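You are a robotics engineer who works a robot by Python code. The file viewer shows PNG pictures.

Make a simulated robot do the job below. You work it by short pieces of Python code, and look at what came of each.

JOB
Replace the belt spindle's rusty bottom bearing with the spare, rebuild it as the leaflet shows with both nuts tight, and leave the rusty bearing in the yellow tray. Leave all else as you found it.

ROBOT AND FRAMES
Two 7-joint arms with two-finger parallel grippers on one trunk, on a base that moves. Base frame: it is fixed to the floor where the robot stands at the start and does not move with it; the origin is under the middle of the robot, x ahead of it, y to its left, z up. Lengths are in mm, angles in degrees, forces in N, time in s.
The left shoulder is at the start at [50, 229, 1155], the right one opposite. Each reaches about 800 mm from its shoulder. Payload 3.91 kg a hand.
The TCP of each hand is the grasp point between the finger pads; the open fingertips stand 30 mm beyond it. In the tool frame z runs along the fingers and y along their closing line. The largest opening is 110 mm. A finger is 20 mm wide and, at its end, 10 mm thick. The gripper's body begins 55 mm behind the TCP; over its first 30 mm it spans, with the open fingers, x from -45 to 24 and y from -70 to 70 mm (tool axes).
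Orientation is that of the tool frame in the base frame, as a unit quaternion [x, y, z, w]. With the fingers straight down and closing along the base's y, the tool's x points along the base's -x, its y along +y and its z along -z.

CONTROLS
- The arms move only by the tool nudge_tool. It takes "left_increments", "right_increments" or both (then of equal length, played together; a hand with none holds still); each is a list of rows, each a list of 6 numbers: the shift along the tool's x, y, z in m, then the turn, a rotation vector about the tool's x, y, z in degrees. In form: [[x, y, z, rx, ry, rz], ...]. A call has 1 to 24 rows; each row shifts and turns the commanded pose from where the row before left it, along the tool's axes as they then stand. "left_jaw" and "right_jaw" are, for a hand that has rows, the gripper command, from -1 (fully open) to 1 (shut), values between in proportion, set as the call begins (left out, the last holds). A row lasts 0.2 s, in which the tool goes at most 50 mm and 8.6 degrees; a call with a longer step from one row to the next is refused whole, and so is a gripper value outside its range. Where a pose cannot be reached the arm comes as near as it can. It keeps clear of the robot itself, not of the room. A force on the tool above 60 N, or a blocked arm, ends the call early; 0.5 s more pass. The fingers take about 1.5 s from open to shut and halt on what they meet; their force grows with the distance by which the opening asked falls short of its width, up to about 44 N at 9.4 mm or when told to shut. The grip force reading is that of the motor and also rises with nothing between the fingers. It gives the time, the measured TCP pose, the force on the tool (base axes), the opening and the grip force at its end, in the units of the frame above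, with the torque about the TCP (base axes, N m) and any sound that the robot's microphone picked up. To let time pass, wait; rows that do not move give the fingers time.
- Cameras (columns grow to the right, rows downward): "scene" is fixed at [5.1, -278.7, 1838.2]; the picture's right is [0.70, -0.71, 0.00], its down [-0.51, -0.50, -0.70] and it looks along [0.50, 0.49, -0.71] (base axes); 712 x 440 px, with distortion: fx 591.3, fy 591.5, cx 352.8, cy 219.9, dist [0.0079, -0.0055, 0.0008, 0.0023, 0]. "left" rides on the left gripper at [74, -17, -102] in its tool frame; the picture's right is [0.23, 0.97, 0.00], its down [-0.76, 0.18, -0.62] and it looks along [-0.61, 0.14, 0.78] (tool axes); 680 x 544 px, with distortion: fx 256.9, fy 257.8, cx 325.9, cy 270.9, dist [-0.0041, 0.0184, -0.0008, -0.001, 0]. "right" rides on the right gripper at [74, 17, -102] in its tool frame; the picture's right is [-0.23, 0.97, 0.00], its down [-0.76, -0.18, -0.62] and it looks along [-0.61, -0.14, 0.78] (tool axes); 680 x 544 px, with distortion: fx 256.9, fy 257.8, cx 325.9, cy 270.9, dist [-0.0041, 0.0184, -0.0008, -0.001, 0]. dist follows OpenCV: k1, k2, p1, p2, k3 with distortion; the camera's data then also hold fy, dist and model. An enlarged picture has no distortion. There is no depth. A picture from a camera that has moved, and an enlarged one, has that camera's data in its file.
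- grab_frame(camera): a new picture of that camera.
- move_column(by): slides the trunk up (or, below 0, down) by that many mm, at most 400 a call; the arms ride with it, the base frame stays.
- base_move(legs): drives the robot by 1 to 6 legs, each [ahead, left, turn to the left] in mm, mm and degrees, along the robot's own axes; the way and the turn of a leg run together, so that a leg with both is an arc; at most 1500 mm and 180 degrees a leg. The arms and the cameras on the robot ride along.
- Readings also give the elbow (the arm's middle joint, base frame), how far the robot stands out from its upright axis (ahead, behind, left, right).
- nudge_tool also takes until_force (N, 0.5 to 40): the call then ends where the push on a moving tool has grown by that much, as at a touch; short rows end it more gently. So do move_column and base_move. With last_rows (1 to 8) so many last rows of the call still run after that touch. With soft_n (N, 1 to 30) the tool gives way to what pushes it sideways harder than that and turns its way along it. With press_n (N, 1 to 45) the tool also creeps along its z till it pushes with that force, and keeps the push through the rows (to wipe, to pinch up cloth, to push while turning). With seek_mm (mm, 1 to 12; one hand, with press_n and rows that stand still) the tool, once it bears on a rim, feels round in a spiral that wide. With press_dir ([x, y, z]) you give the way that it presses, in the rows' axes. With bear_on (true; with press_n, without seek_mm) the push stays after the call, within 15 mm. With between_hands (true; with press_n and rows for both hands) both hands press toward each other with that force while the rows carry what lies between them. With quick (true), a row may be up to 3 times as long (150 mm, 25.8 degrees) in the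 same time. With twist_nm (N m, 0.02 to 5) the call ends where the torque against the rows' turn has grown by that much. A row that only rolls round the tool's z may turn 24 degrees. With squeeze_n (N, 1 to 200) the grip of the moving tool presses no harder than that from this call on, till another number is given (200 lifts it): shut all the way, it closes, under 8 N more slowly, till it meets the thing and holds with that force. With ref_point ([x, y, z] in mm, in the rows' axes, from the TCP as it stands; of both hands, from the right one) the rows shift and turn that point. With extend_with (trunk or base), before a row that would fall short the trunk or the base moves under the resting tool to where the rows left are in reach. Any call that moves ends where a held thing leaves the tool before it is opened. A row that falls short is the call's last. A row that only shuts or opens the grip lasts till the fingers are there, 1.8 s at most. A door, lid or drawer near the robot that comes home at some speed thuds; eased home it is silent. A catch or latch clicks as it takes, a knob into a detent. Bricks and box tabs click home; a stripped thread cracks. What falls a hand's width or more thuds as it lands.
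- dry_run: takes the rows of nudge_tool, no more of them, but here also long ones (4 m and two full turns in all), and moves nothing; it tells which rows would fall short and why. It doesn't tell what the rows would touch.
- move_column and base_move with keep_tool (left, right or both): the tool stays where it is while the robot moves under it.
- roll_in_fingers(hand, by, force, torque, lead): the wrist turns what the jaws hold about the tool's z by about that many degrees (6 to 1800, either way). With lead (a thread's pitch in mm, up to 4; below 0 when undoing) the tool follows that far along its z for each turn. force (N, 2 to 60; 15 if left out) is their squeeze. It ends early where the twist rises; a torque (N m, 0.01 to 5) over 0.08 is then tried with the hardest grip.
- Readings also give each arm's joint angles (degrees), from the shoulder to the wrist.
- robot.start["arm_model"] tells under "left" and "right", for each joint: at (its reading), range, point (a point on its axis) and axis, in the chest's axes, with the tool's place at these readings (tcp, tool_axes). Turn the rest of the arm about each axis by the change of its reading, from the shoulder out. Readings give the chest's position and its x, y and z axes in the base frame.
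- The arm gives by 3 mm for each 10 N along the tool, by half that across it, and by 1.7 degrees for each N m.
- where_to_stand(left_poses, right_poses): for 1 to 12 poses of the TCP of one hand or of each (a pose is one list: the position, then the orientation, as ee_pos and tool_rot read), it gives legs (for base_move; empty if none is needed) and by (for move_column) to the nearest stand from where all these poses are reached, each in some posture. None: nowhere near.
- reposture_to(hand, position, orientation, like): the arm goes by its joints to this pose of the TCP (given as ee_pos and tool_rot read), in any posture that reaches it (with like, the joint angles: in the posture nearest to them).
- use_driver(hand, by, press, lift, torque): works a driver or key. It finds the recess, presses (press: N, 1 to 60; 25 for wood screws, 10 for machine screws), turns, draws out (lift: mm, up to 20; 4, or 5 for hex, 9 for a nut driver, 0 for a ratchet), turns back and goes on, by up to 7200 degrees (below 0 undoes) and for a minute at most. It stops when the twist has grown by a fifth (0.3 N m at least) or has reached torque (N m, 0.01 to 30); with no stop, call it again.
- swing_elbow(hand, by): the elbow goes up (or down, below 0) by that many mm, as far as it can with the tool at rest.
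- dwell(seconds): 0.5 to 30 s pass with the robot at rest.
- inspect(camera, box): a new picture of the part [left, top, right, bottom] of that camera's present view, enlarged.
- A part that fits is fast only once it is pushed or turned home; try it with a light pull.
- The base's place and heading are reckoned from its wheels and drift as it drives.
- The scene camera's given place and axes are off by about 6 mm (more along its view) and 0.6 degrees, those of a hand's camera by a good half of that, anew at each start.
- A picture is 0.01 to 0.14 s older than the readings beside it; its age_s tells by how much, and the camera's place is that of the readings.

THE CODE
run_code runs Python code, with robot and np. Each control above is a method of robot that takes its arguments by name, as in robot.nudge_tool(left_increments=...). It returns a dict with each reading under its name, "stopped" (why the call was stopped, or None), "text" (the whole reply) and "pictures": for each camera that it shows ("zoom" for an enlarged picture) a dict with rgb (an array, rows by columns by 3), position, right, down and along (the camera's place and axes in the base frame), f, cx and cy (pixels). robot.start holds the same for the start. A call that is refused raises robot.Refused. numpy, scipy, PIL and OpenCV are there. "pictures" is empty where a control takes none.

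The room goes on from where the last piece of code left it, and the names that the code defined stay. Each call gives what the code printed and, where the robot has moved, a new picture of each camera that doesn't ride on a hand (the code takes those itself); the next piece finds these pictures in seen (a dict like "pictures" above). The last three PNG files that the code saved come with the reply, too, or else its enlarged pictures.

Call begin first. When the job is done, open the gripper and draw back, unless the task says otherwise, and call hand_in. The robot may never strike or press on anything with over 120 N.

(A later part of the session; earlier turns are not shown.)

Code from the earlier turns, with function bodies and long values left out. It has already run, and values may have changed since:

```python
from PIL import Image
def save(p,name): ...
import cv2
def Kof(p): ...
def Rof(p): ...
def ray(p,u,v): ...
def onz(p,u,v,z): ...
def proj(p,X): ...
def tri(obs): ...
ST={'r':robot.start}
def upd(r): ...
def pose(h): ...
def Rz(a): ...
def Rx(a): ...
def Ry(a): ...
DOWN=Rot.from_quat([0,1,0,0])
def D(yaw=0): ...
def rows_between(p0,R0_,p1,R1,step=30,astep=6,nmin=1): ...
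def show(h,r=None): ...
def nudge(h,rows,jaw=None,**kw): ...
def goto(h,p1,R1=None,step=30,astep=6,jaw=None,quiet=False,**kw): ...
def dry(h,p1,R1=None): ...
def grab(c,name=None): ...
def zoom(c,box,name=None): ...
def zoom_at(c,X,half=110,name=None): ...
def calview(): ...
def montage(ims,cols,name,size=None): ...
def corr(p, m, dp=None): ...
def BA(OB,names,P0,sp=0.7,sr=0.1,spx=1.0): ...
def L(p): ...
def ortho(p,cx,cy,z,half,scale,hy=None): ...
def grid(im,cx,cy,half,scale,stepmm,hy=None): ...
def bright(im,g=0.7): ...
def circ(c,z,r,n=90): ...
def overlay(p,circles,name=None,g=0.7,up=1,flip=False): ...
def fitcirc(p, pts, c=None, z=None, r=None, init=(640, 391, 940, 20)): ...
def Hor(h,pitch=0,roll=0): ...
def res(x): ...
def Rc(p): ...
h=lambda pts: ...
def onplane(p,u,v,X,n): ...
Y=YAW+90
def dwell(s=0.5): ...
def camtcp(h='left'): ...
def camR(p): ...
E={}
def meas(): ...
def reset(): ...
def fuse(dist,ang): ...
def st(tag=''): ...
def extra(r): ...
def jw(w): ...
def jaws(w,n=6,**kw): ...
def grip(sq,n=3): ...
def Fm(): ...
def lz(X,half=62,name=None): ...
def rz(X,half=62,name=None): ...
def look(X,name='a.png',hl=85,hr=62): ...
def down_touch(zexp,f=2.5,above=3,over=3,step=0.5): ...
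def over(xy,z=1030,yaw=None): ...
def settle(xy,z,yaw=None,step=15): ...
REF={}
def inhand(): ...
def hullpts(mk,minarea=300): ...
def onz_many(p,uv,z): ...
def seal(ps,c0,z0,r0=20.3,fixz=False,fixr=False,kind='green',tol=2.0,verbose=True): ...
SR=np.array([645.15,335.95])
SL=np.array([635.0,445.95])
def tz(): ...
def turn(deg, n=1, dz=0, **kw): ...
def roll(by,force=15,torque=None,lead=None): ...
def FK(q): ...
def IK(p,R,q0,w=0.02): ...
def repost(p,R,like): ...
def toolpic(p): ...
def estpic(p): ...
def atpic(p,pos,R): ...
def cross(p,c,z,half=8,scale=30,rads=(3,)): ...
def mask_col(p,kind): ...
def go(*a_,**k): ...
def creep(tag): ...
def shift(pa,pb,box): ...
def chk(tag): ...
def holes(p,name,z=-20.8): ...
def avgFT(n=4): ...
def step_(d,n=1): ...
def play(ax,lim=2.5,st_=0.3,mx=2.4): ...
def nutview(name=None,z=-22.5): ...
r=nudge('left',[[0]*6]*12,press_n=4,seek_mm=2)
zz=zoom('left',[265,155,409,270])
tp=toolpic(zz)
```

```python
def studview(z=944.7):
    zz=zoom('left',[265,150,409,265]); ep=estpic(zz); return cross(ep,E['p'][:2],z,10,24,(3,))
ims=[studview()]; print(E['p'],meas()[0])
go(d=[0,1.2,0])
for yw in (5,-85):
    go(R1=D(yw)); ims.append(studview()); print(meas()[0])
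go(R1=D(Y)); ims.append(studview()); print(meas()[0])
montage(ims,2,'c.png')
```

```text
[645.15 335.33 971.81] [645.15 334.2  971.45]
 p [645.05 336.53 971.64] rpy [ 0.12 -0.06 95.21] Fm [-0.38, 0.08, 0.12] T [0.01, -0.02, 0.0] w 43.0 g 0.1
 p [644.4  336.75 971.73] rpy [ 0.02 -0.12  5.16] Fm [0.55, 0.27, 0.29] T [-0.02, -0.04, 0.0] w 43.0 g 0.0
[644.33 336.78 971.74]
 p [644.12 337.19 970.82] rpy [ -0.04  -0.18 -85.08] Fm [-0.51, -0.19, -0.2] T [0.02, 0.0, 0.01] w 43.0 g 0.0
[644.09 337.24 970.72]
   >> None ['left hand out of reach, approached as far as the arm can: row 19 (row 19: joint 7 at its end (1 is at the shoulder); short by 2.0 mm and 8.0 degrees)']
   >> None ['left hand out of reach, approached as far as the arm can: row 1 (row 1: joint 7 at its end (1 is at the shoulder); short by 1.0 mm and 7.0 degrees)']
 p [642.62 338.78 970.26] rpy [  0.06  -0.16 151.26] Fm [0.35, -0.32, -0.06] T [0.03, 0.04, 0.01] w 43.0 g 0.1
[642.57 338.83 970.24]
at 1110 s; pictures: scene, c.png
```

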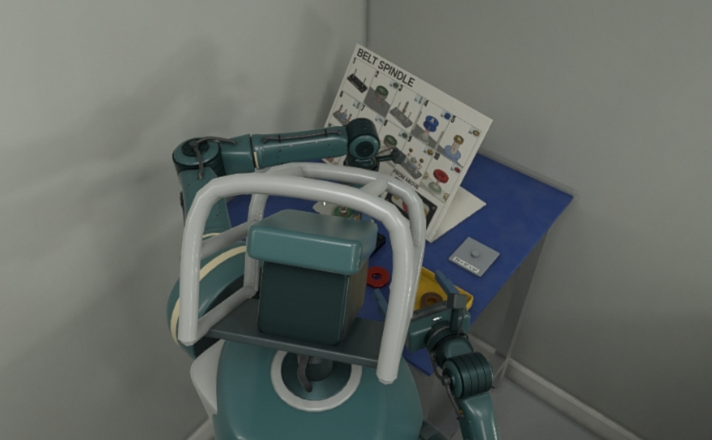

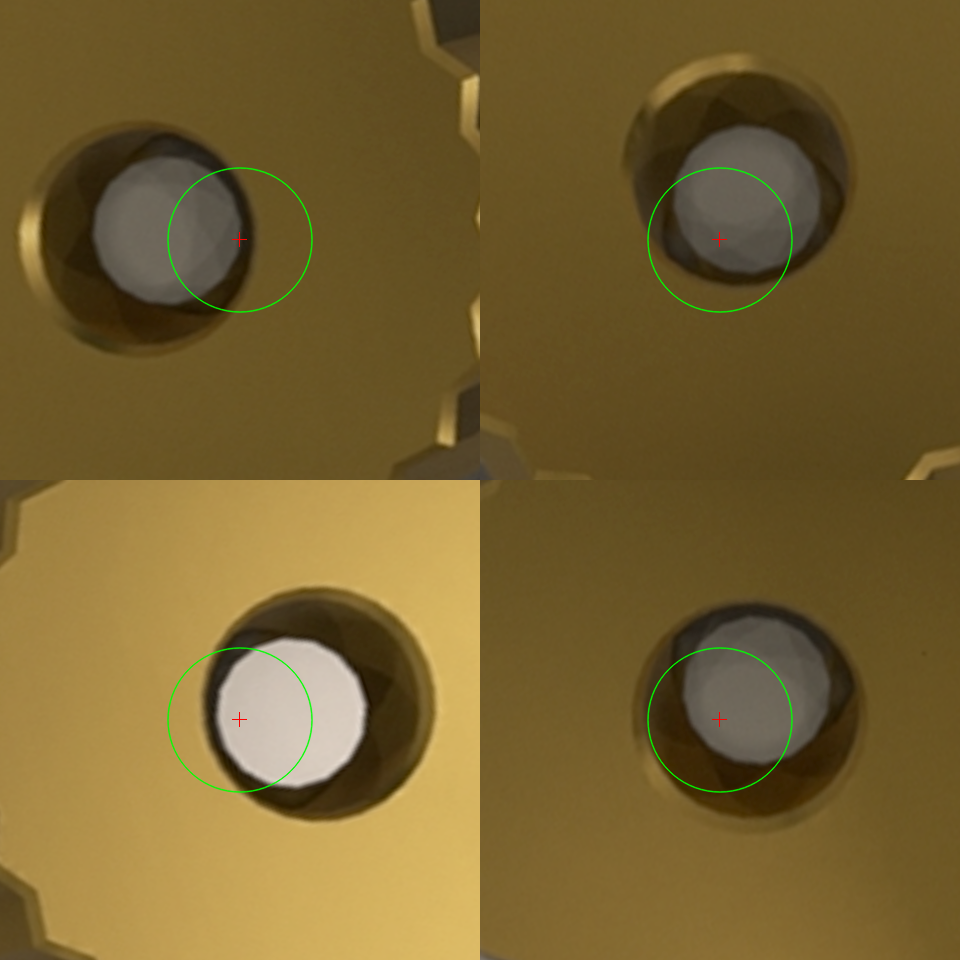

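```python
reset()
for yw in (-170,-90,0,90,110): go([*SR,971.5],D(yw),quiet=True)
print(ST['r']['left_joint angles'])
settle(SR,970.3,yaw=110)
grip(15)
def cw(deg,n,**kw):
    r=nudge('left',[[0,0,0,0,0,deg/n]]*n,**kw); extra(r); show('left'); return r
r=cw(120,20,press_n=3,twist_nm=0.15)
if not r['stopped']: r=cw(120,20,press_n=3,twist_nm=0.15)
reset(); st(); print(ST['r']['left_joint angles'])
```

```text
[88.5, 64.7, -86.8, 100.9, 89.9, -91.8, 146.1]
 p [645.18 336.17 969.62] rpy [ -0.05  -0.02 110.01] Fm [0.06, -0.47, -0.2] T [0.01, 0.0, -0.03] w 43.0 g 0.1
grip p [645.18 336.17 969.62] rpy [ -0.05  -0.02 110.01] Fm [-0.02, 0.07, -0.09] T [-0.01, 0.0, 0.01] w 29.1 g 12.9
left p [645.2 336.7 969.6] rpy [ 0.22  0.13 -9.98] F [-3.0, 1.1, 1.8] T [0.01, 0.03, 0.01] w 29.1 g 13.1 stop None
left p [645.3 335.6 968. ] rpy [  -0.06    0.41 -129.95] F [-2.5, 2.9, 2.9] T [0.03, 0.04, 0.02] w 29.1 g 12.3 stop None
 p [645.17 336.1  968.1 ] rpy [  -0.1     0.39 -129.96] Fm [-2.76, 2.09, 2.58] T [0.01, 0.07, 0.0] w 29.1 g 13.0
[81.4, 64.1, -78.4, 101.1, 86.7, -94.7, -93.4]
at 1139 s; pictures: scene
```

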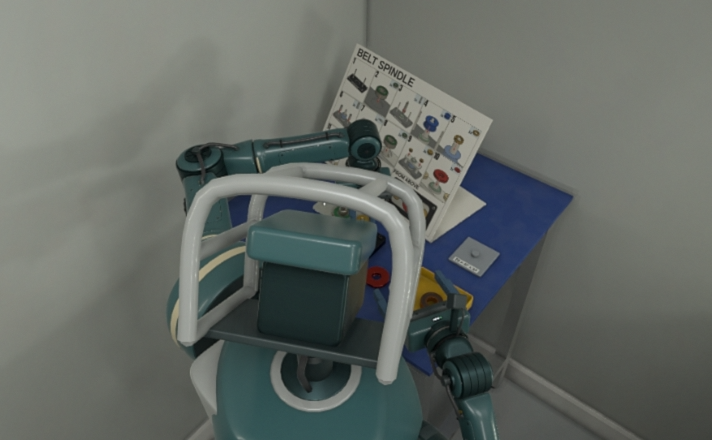

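```python
for i in range(4):
    F,T=step_([0,0,0.8],2); print(F,meas()[0])
    if F[2]<-3.5: break
reset(); st()
a,b=look([*SR,945],'a.png',70,40)
```

```text
[-3.05  2.24  2.48] [645.17 336.1  968.1 ]
[-2.8   2.09  0.82] [645.14 336.1  968.11]
[-2.42  2.01  1.01] [645.14 336.1  968.11]
[-2.43  1.73  0.2 ] [645.16 336.14 968.13]
 p [645.15 336.14 968.13] rpy [  -0.12    0.36 -129.98] Fm [-2.18, 1.94, -0.04] T [0.07, 0.02, 0.0] w 29.1 g 12.6
at 1145 s; pictures: scene, a.png
```

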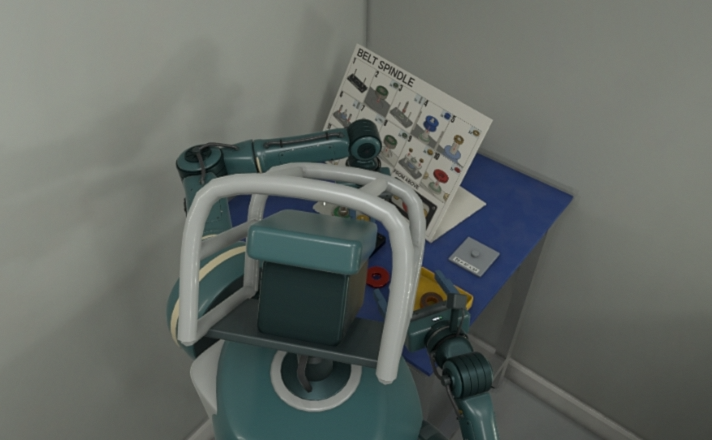

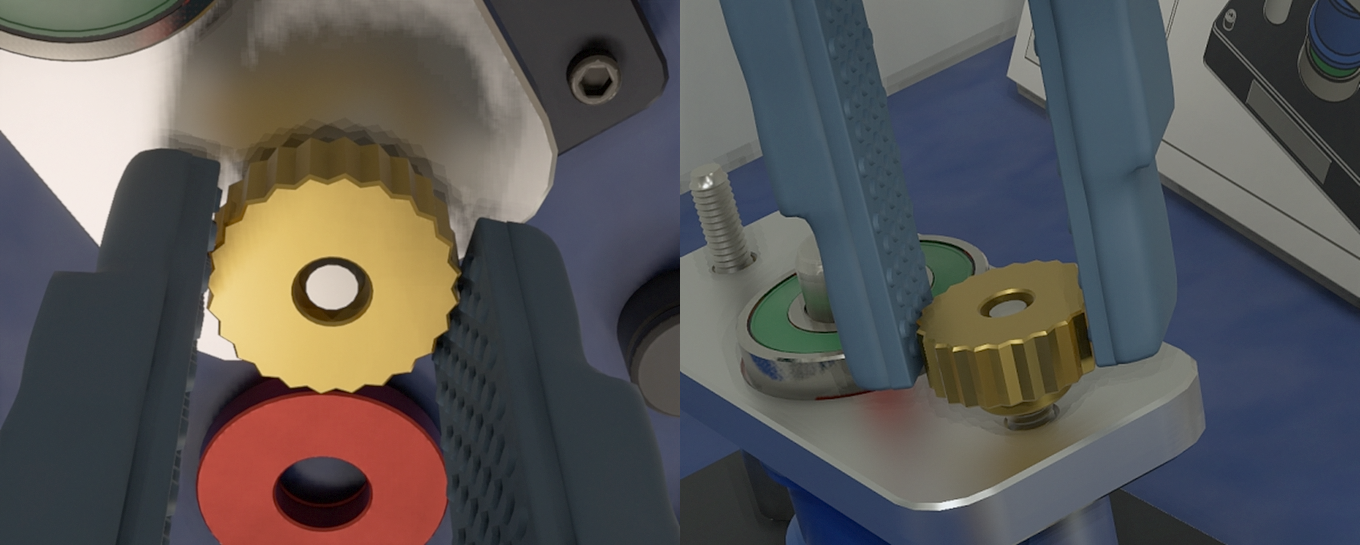

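```python
jaws(42); reset()
for yw in (-60,20,95): go([*SR,970.3],D(yw),quiet=True)
settle(SR,970.3,yaw=95)
tot=240
r=roll(720,15,None,1.25); tot+=r['fingers rolled']; print(tot,r['left_joint angles'])
a,b=look([*SR,940],'a.png',70,40)
```

```text
jaws p [645.15 336.14 968.13] rpy [  -0.12    0.36 -129.98] Fm [-0.19, 0.6, -0.31] T [-0.04, 0.05, -0.01] w 42.2 g 0.1
 p [645.36 336.15 970.33] rpy [ 0.01  0.05 95.12] Fm [0.41, 0.03, -0.46] T [0.04, 0.01, -0.01] w 42.2 g 0.1
   >> None ['fingers rolled: 720.0', 'strokes: 5']
wall 31.7 F [-0.8, 0.4, -0.1] T [-0.01, -0.02, -0.01]
 p [646.63 336.97 968.79] rpy [  0.03  -0.66 -84.71] Fm [-0.25, 0.26, -0.39] T [0.03, 0.04, -0.02] w 45.0 g 0.1
960.0 [56.6, 57.8, -45.2, 100.5, 75.9, -107.5, -51.0]
at 1201 s; pictures: scene, a.png
```

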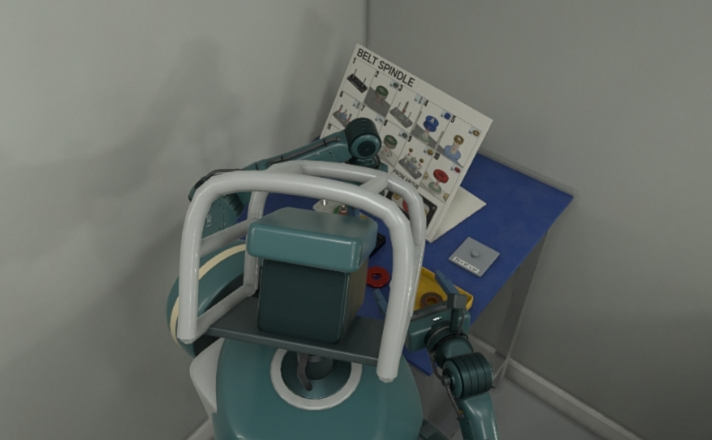

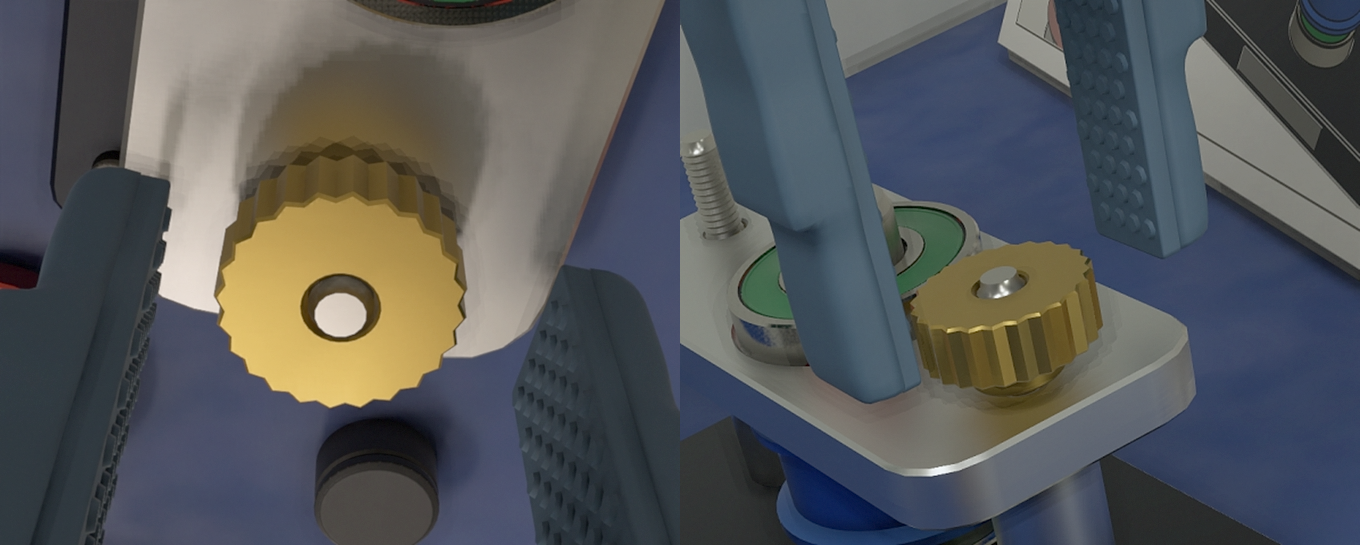

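```python
print(ST['r']['left_elbow'])
def elbow_up(zt=1160):
    dz=zt-ST['r']['left_elbow'][2]
    if dz>25:
        r=upd(robot.swing_elbow(hand='left',by=float(dz))); extra(r); reset(); print('elbow',r['left_elbow'],r['left_joint angles'])
go([*SR,985],D(-84),quiet=True); elbow_up()
for yw in (0,95): go([*SR,985],D(yw),quiet=True)
settle(SR,967.6,yaw=95,step=5)
r=roll(720,15,None,1.25); tot+=r['fingers rolled']; print(tot,r['left_joint angles'],r['left_elbow'])
a,b=look([*SR,940],'a.png',70,40)
```

```text
[392.8, 484.0, 1071.7]
elbow [391.2, 496.8, 1156.9] [88.0, 64.7, -84.8, 101.3, 89.8, -93.6, -47.5]
 p [644.97 335.69 967.76] rpy [-0.1  -0.05 95.04] Fm [-0.27, -0.04, -0.1] T [-0.01, 0.0, -0.01] w 45.0 g 0.1
   >> None ['fingers rolled: 720.0', 'strokes: 8']
wall 43.0 F [0.7, -0.4, 0.3] T [-0.01, 0.03, -0.01]
 p [644.75 335.9  967.42] rpy [-0.13  0.18 94.8 ] Fm [-0.42, -0.17, 0.15] T [0.04, 0.0, 0.04] w 45.2 g 0.1
1680.0 [48.1, 52.6, -32.9, 101.1, 68.7, -113.9, 126.5] [397.7, 465.1, 1042.3]
at 1275 s; pictures: scene, a.png
```

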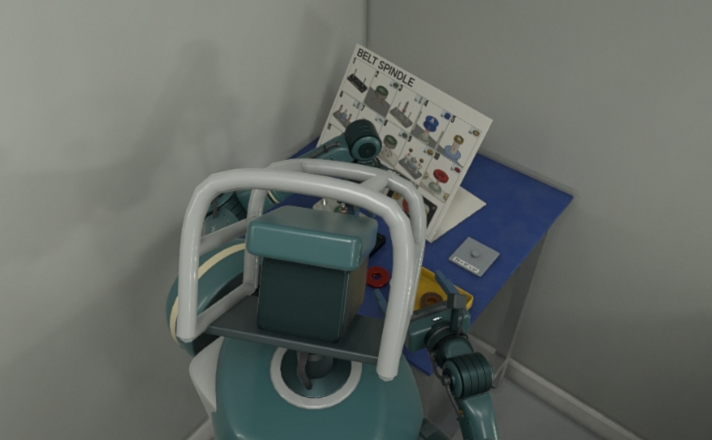

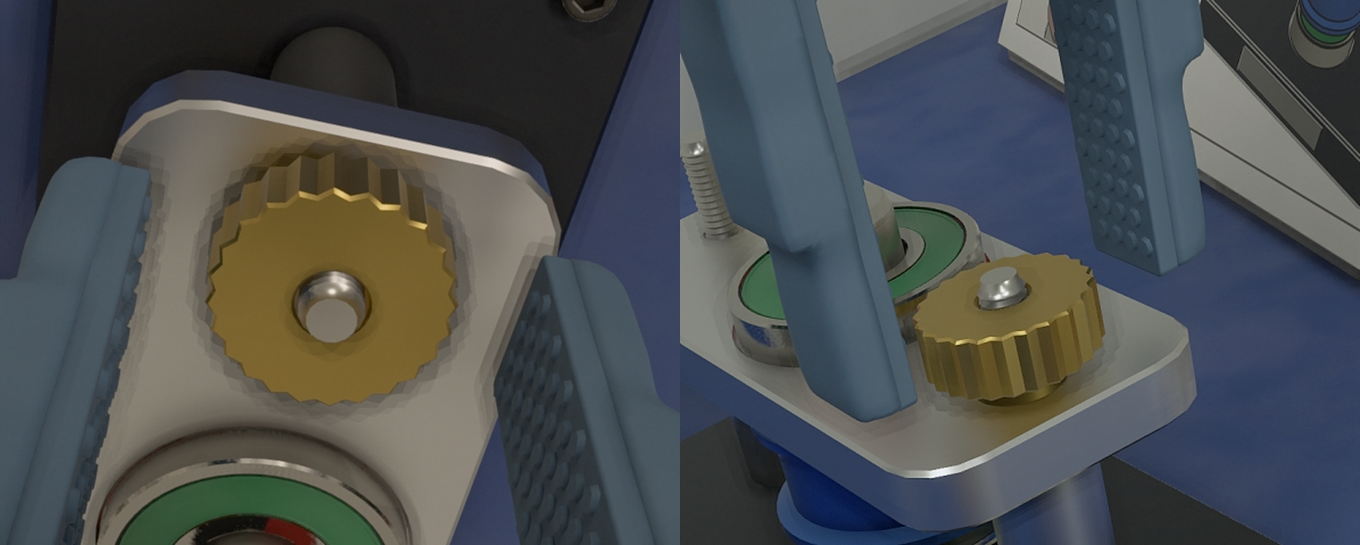

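```python
go(d=[0,0,12],quiet=True); elbow_up(); jaws(40)
settle(SR,965,yaw=100,step=5)
grip(200)
def tighten(lim=0.35,stepdeg=5,maxdeg=200):
    done=0; log=[]
    while done<maxdeg:
        r=nudge('left',[[0,0,1.25e-3*stepdeg/360,0,0,stepdeg]]+[[0]*6]*2); extra(r); done+=stepdeg
        t=r['left_ft_torque'][2]; yw=(pose('left')[1]*DOWN.inv()).as_euler('xyz',degrees=True)[2]; log.append((done,round(float(yw),1),t))
        if abs(t)>lim or r['stopped']: break
    print(log); return abs(t)>lim
ok=tighten(0.3,4,160); print(ok); reset(); st()
a,b=look([*SR,940],'a.png',70,40)
```

```text
elbow [390.2, 500.3, 1158.6] [87.6, 64.8, -85.9, 101.2, 89.5, -91.9, 131.3]
jaws p [643.8  336.36 976.84] rpy [-0.2   0.18 94.86] Fm [0.12, 0.05, -0.18] T [0.04, -0.02, 0.0] w 41.6 g 0.1
 p [645.09 335.93 965.21] rpy [-0.05  0.09 99.89] Fm [0.0, 0.3, -0.15] T [0.0, -0.03, -0.03] w 41.1 g 0.1
grip p [645.09 335.93 965.21] rpy [-0.05  0.09 99.89] Fm [-2.5, 0.07, -0.14] T [-0.04, 0.05, -0.02] w 28.8 g 44.1
[(4, 96.3, 0.17), (8, 92.6, 0.29), (12, 88.5, 0.32)]
True
 p [644.64 336.26 965.31] rpy [ 0.13 -0.12 88.35] Fm [-2.85, 1.06, 0.34] T [-0.02, -0.06, 0.21] w 28.1 g 43.5
at 1288 s; pictures: scene, a.png
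```

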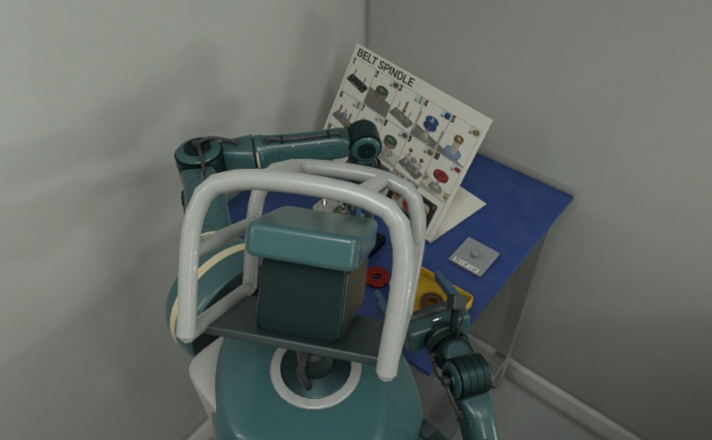

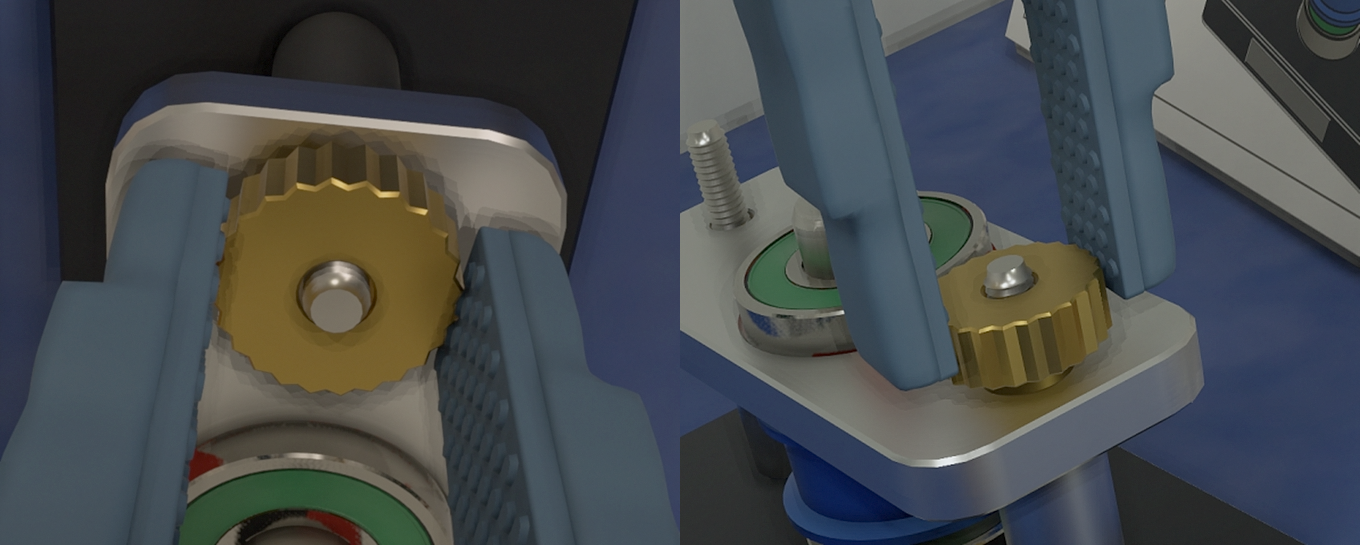

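```python
def teeth(c,z=942.3):
    p=estpic(zoom('left',[265,150,409,265])); 
    # centre from yellow top face: use teeth highlights on a ring
    im=ortho(p,E['p'][0],E['p'][1],z,18,16); return bright(im)
box=[int(v) for v in (lambda u:(u[0]-40,u[1]-32,u[0]+40,u[1]+32))(proj(grab('right'),[*SR,938])[0])]
ims=[]
def crop(): 
    im=zoom('right',box)['rgb']; return cv2.resize(bright(im[190:420,230:460]),None,fx=1.9,fy=1.9,interpolation=cv2.INTER_CUBIC)
ims.append(crop())
for k in range(2):
    tighten(0.55,3,9); ims.append(crop()); print(ST['r']['left_gripper_width'])
montage(ims,3,'a.png')
```

```text
[(3, 85.5, 0.33), (6, 82.8, 0.32), (9, 79.7, 0.28)]
28.1
[(3, 76.7, 0.36), (6, 73.6, 0.3), (9, 70.6, 0.25)]
28.5
at 1292 s; pictures: scene, a.png
```

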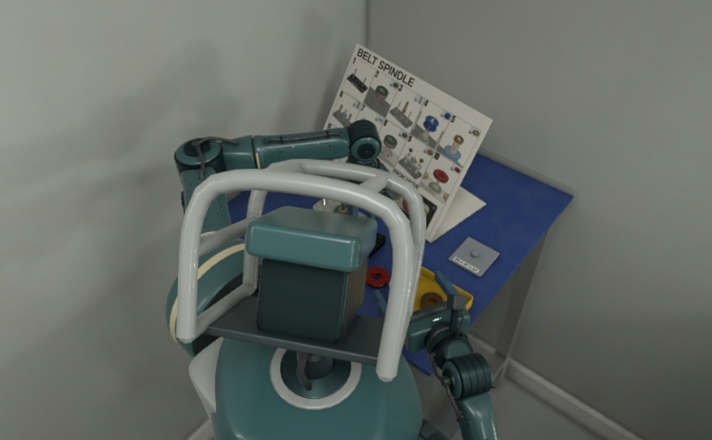

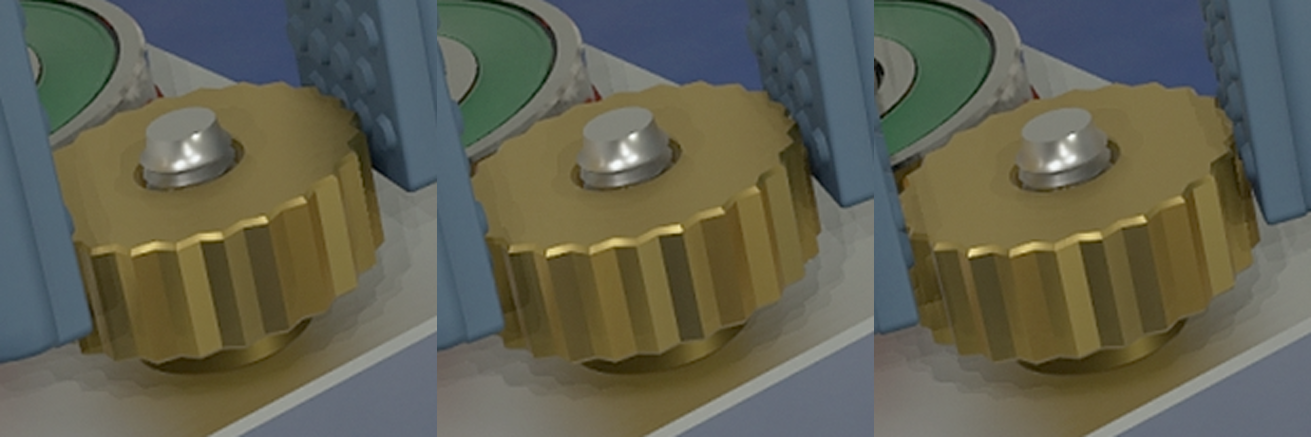

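```python
jaws(40); reset(); go([*SR,967],D(20),quiet=True); settle(SR,964.6,yaw=-30)
a,b=look([*SR,940],'a.png',85,50)
ra=REF['nutR'][0]
montage([cross(ra,SR,942.3,17,18,(4.4,15)),cross(a,SR,942.3,17,18,(4.4,15))],2,'c.png')
```

```text
jaws p [644.64 336.26 965.31] rpy [ 0.13 -0.12 88.35] Fm [-0.25, 0.01, 0.12] T [0.02, -0.01, -0.01] w 40.4 g 0.1
 p [645.21 335.46 964.91] rpy [  0.06   0.05 -30.16] Fm [0.18, -0.17, 0.41] T [-0.01, -0.01, 0.0] w 40.4 g 0.1
at 1301 s; pictures: scene, a.png, c.png
```

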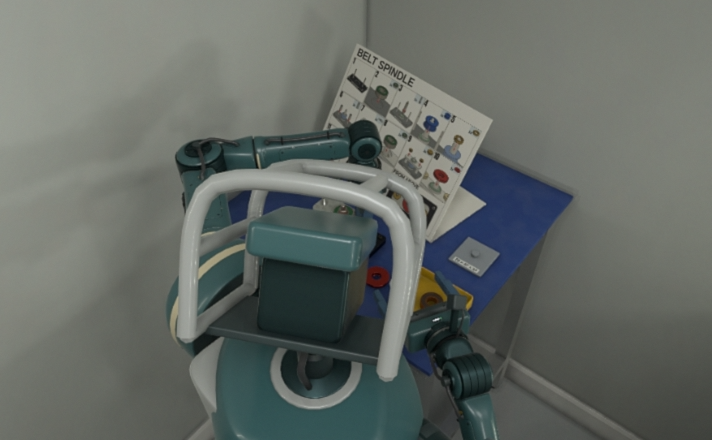

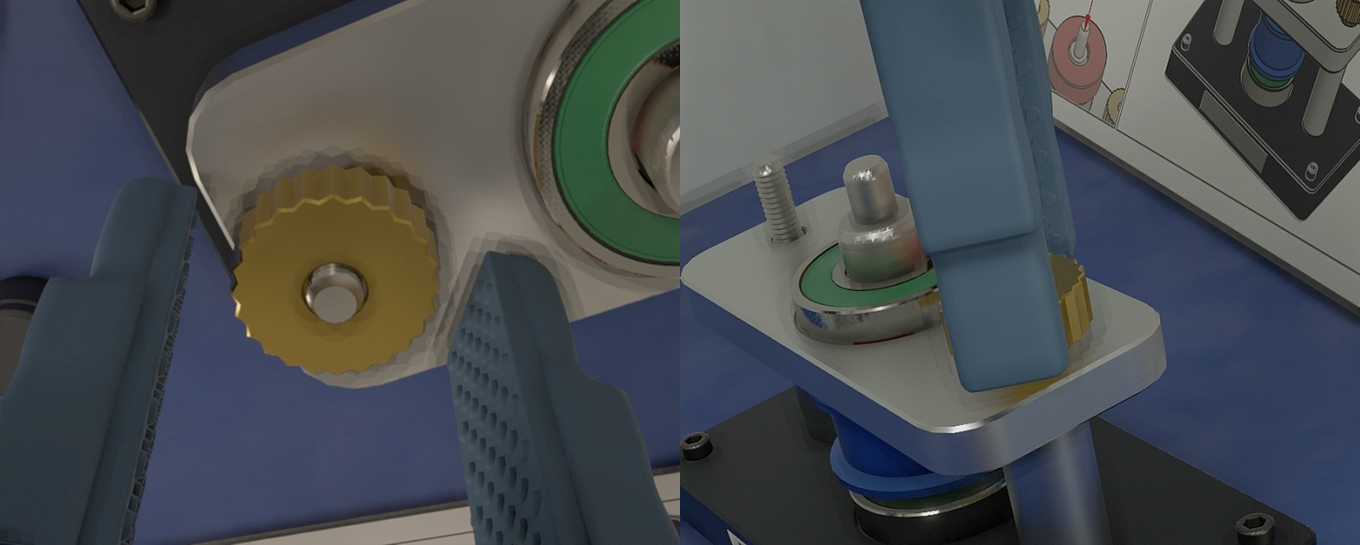

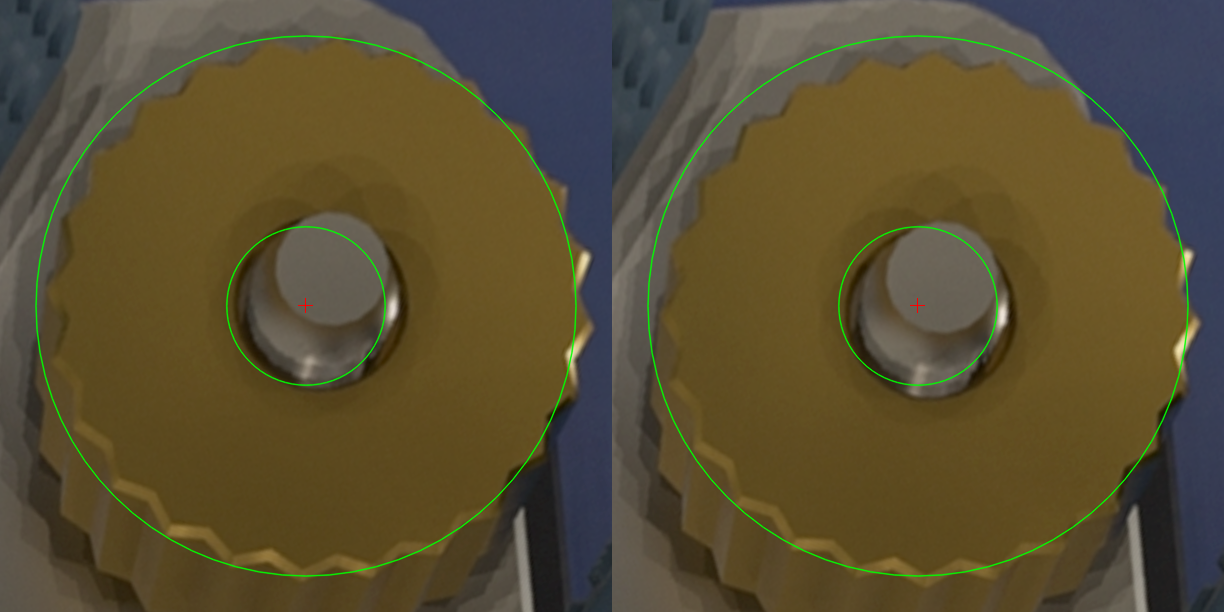

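```python
go([*SR,1010],step=12,quiet=True); go([600,450,1015],D(35),quiet=True); over((580.8,524.8),1010); jaws(44); elbow_up(1150)
settle((580.8,524.8),925); settle((580.8,524.8),897.2,step=8); print(ST['r']['left_joint angles'],ST['r']['left_elbow'])
def nutview(z=-22.3):
    ih=zoom('left',[262,165,406,280]); return cross(toolpic(ih),(0,0),z,17,18,(4.4,15))
Image.fromarray(nutview()).save('c.png')
```

```text
jaws p [ 580.74  525.3  1011.36] rpy [ 0.15  0.17 95.35] Fm [-0.04, 0.08, 0.16] T [-0.01, 0.01, -0.01] w 44.1 g 0.1
 p [580.59 524.41 925.04] rpy [ 0.   -0.04 95.39] Fm [0.03, 0.25, -0.08] T [0.01, -0.01, 0.01] w 44.1 g 0.0
 p [581.01 524.81 896.95] rpy [-0.1   0.08 95.25] Fm [-0.38, -0.05, 0.09] T [0.0, 0.0, -0.01] w 44.1 g 0.2
[72.1, 85.1, -83.5, 90.5, 88.4, -78.3, 100.7] [285.3, 534.0, 1147.8]
at 1315 s; pictures: scene, c.png
```

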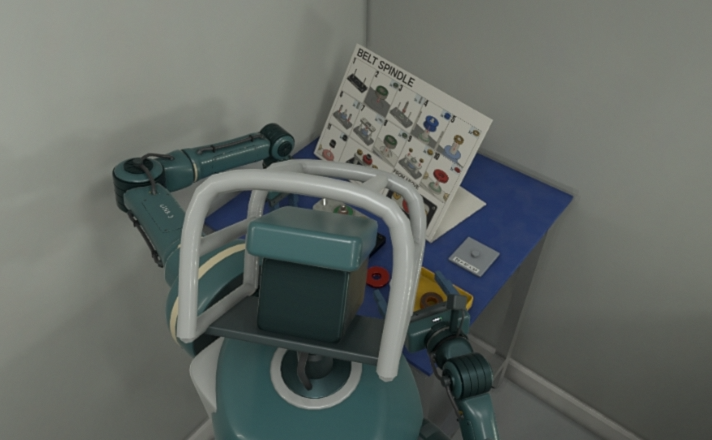

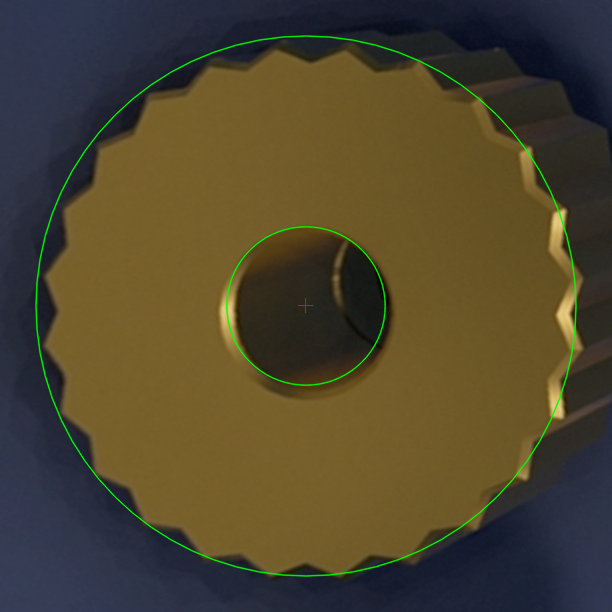

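```python
go(d=[-0.5,-0.3,0])
grip(25)
go(d=[0,0,4],step=0.7); i0=inhand(); dwell(1); print(shift(i0,inhand(),(300,230,430,400)))
go(d=[0,0,15],step=3); go([581,525,1018],step=10)
go([*SL,1018],D(Y),step=10); settle(SL,1018)
print(shift(i0,inhand(),(300,230,430,400)))
ih=zoom('left',[265,135,409,250]); tp=toolpic(ih)
montage([nutview(),cross(tp,(0,0),945.7-E['p'][2],17,18,(3,))],2,'c.png')
```

```text
p [580.79 524.44 897.08] rpy [-0.14  0.08 95.2 ] Fm [-0.2, 0.35, -0.01] T [-0.03, 0.0, 0.01] w 44.1 g 0.1
grip p [580.79 524.44 897.08] rpy [-0.14  0.08 95.2 ] Fm [0.31, -0.08, -0.21] T [-0.01, 0.01, 0.0] w 28.8 g 24.9
 p [580.89 524.57 901.09] rpy [-0.18  0.09 95.17] Fm [0.35, -0.16, -0.39] T [0.0, 0.01, -0.01] w 28.8 g 25.4
(0, 0, 1.0)
 p [580.86 524.97 916.27] rpy [-0.21  0.1  95.15] Fm [-0.08, 0.19, -0.14] T [0.01, 0.03, 0.03] w 28.8 g 25.7
 p [ 581.09  525.42 1017.88] rpy [-0.23  0.11 95.11] Fm [-0.01, 0.0, -0.49] T [-0.05, 0.03, -0.02] w 28.8 g 25.2
 p [ 635.46  445.78 1018.47] rpy [-0.02  0.01 95.34] Fm [-0.03, 0.2, -0.45] T [-0.02, 0.02, -0.01] w 28.8 g 25.4
 p [ 634.61  446.39 1018.04] rpy [-0.01  0.02 95.37] Fm [0.23, 0.13, -0.92] T [0.04, -0.04, 0.01] w 28.8 g 25.6
(0, 0, 0.87)
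at 1331 s; pictures: scene, c.png
```

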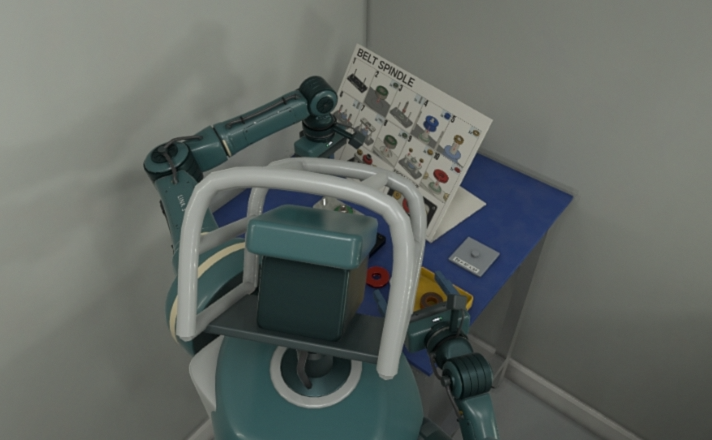

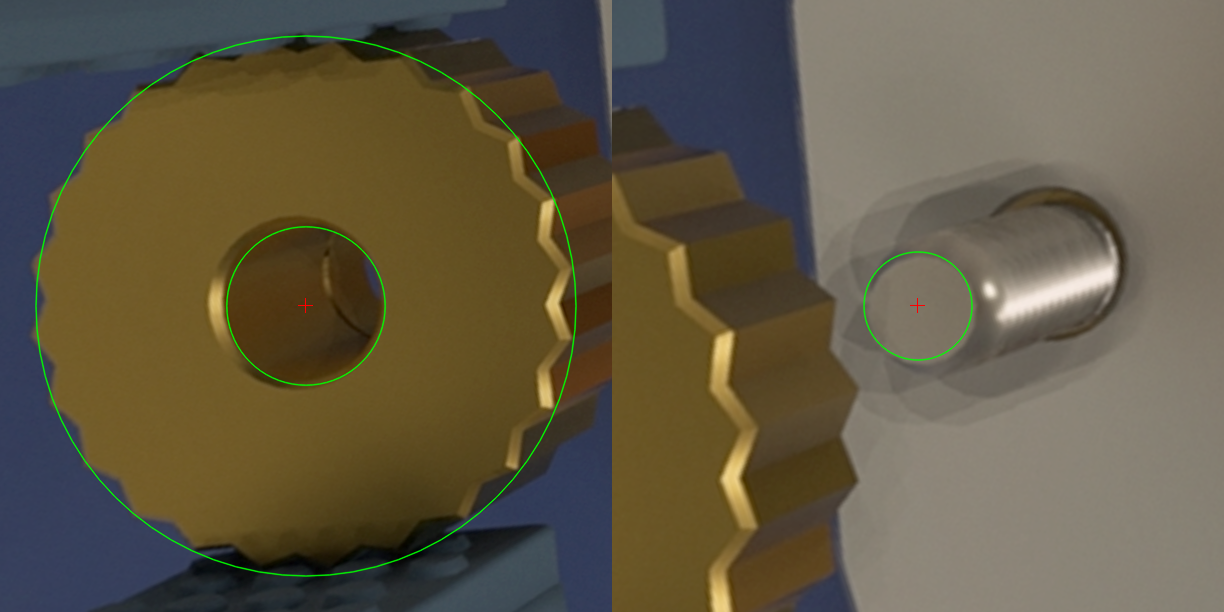

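```python
go(d=[-0.3,-0.8,-33],step=4)
r=go(d=[0,0,-8],step=0.4,until_force=3.5)
if not r['stopped']: r=go(d=[0,0,-9.5],step=0.4,until_force=3.5)
a,b=look([*SL,945],'a.png',70,40)
```

```text
p [634.63 445.72 984.79] rpy [-0.01  0.02 95.4 ] Fm [-0.16, 0.04, -0.09] T [0.02, -0.02, -0.01] w 28.8 g 25.4
   >> stopped in row 12 (left hand): the force on the tool changed by as much as was asked; the commanded pose now lies on the row's line, as far along as the tool got ["stopped in row 12 (left hand): the force on the tool changed by as much as was asked; the commanded pose now lies on the row's line, as far along as the tool got"]
 p [634.91 444.93 982.11] rpy [ 0.05 -0.02 95.34] Fm [-0.2, 0.8, -0.25] T [0.05, 0.0, 0.02] w 28.8 g 25.7
at 1337 s; pictures: scene, a.png
```

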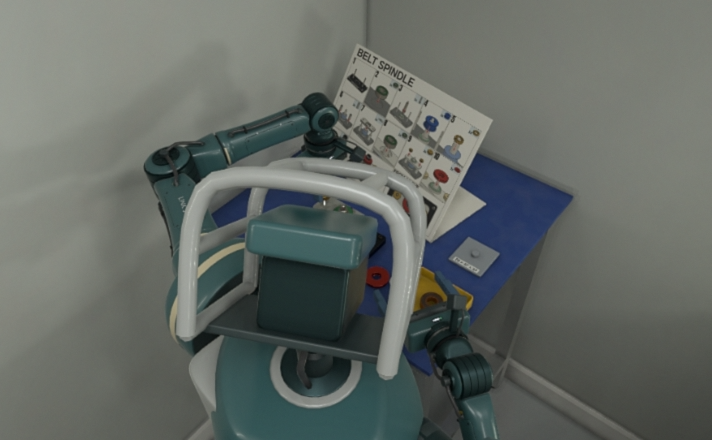

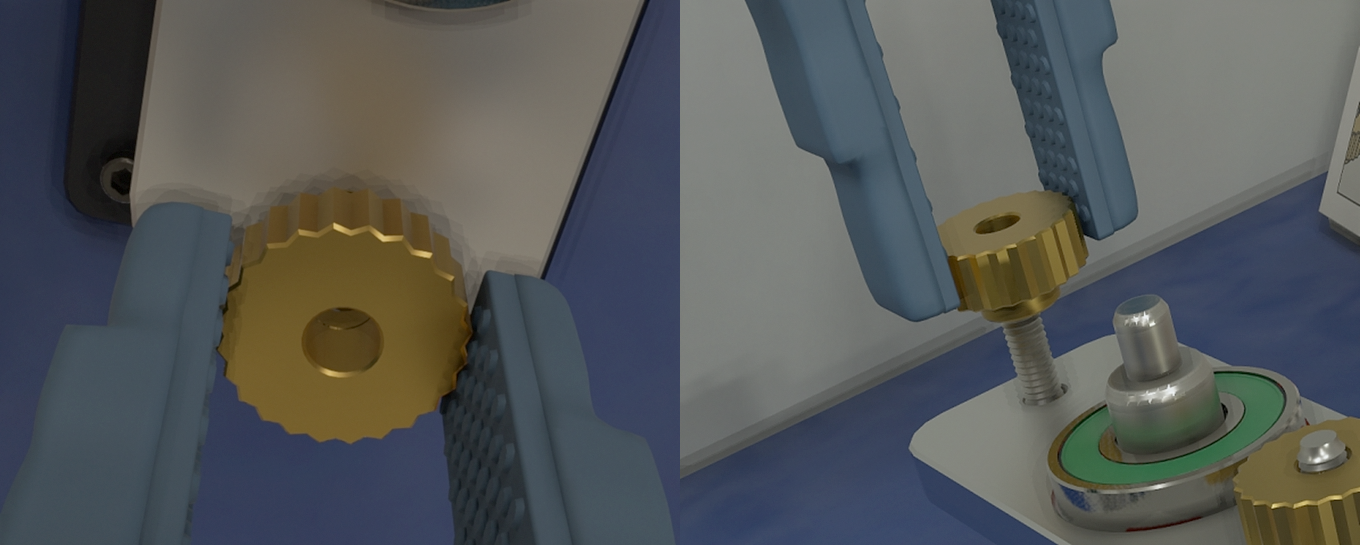

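```python
go(d=[-0.2,0.8,0.3])
r=nudge('left',[[0]*6]*12,press_n=4,seek_mm=2); extra(r); show('left')
reset(); st()
a,b=look([*SL,945],'a.png',70,40)
```

```text
p [634.86 445.32 982.29] rpy [ 0.05 -0.02 95.34] Fm [0.06, 0.54, -0.21] T [0.03, 0.01, 0.02] w 28.8 g 25.2
   >> stopped in row 12 (left hand): it sank and bears again, or is held from two sides; the commanded pose is now the measured one ['the left tool went since the first touch: [-0.3, 0.6, -11.9]', 'stopped in row 12 (left hand): it sank and bears again, or is held from two sides; the commanded pose is now the measured one']
left p [633.9 445.9 969.2] rpy [ 0.22 -0.42 95.43] F [-0.4, 0.3, 0.0] T [-0.03, -0.1, 0.02] w 28.8 g 25.4 stop stopped in row 12 (left hand): it sank and bears again, or is held from two sides; the commanded pose is now the measured one
 p [633.4  445.77 968.79] rpy [ 0.28 -0.39 95.48] Fm [0.08, -0.02, 0.34] T [-0.03, -0.1, 0.0] w 28.8 g 25.6
at 1342 s; pictures: scene, a.png
```

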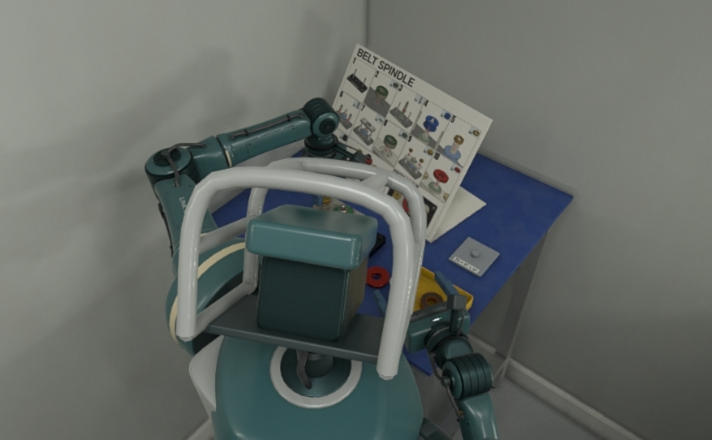

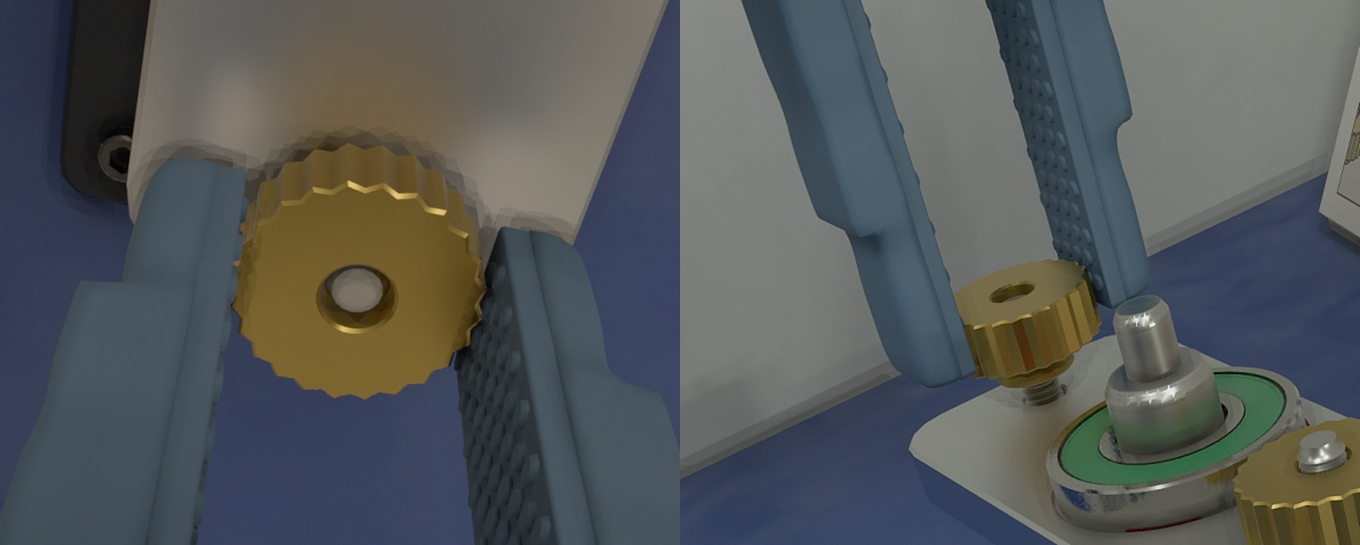

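```python
jaws(42); reset(); settle(SL,970.3,yaw=110,step=3)
grip(15)
r=cw(120,20,press_n=3,twist_nm=0.15)
if not r['stopped']: r=cw(120,20,press_n=3,twist_nm=0.15)
if not r['stopped']:
    jaws(42); reset()
    for yw in (-60,20,95): go([*SL,970.3],D(yw),quiet=True)
    settle(SL,970.3,yaw=95); elbow_up()
    tot=240
    r=roll(720,15,None,1.25); tot+=r['fingers rolled']; print(tot,r['left_joint angles'],r['left_elbow'])
a,b=look([*SL,940],'a.png',70,40)
```

```text
jaws p [633.4  445.77 968.79] rpy [ 0.28 -0.39 95.48] Fm [0.24, -0.06, -0.15] T [0.01, 0.03, 0.02] w 42.5 g 0.0
 p [634.65 446.23 970.76] rpy [  0.01  -0.06 109.95] Fm [-0.08, 0.46, -0.24] T [-0.03, 0.03, 0.01] w 42.5 g 0.1
grip p [634.65 446.23 970.76] rpy [  0.01  -0.06 109.95] Fm [-4.01, -0.52, 0.2] T [0.01, 0.08, 0.02] w 28.7 g 11.6
left p [634.3 446.6 969.2] rpy [ 0.12 -0.1  -9.76] F [-1.9, -0.4, 3.5] T [-0.09, 0.1, 0.09] w 28.7 g 12.9 stop None
left p [633.7 446.7 968.3] rpy [   0.06   -0.41 -130.05] F [-5.6, -0.9, 1.4] T [-0.09, 0.17, 0.04] w 28.8 g 13.4 stop None
jaws p [634.65 446.23 970.76] rpy [  0.01  -0.06 109.95] Fm [-0.22, 0.01, 0.08] T [-0.01, 0.0, -0.02] w 41.5 g 0.0
 p [635.11 446.21 970.6 ] rpy [-0.06  0.05 95.1 ] Fm [-0.27, -0.11, 0.08] T [0.02, -0.02, 0.0] w 41.5 g 0.2
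elbow [342.0, 521.2, 1155.6] [85.9, 74.4, -85.0, 92.3, 89.0, -90.8, 113.3]
   >> None ['fingers rolled: 720.0', 'strokes: 5']
wall 26.9 F [0.2, 0.5, 0.3] T [-0.04, 0.0, 0.0]
 p [634.33 445.36 969.6 ] rpy [ -0.54  -0.58 -84.93] Fm [0.23, 0.04, -0.24] T [0.01, 0.0, 0.01] w 45.1 g 0.1
960.0 [52.2, 68.7, -41.6, 91.7, 78.0, -103.0, -68.7] [347.6, 511.0, 1099.8]
at 1414 s; pictures: scene, a.png
```

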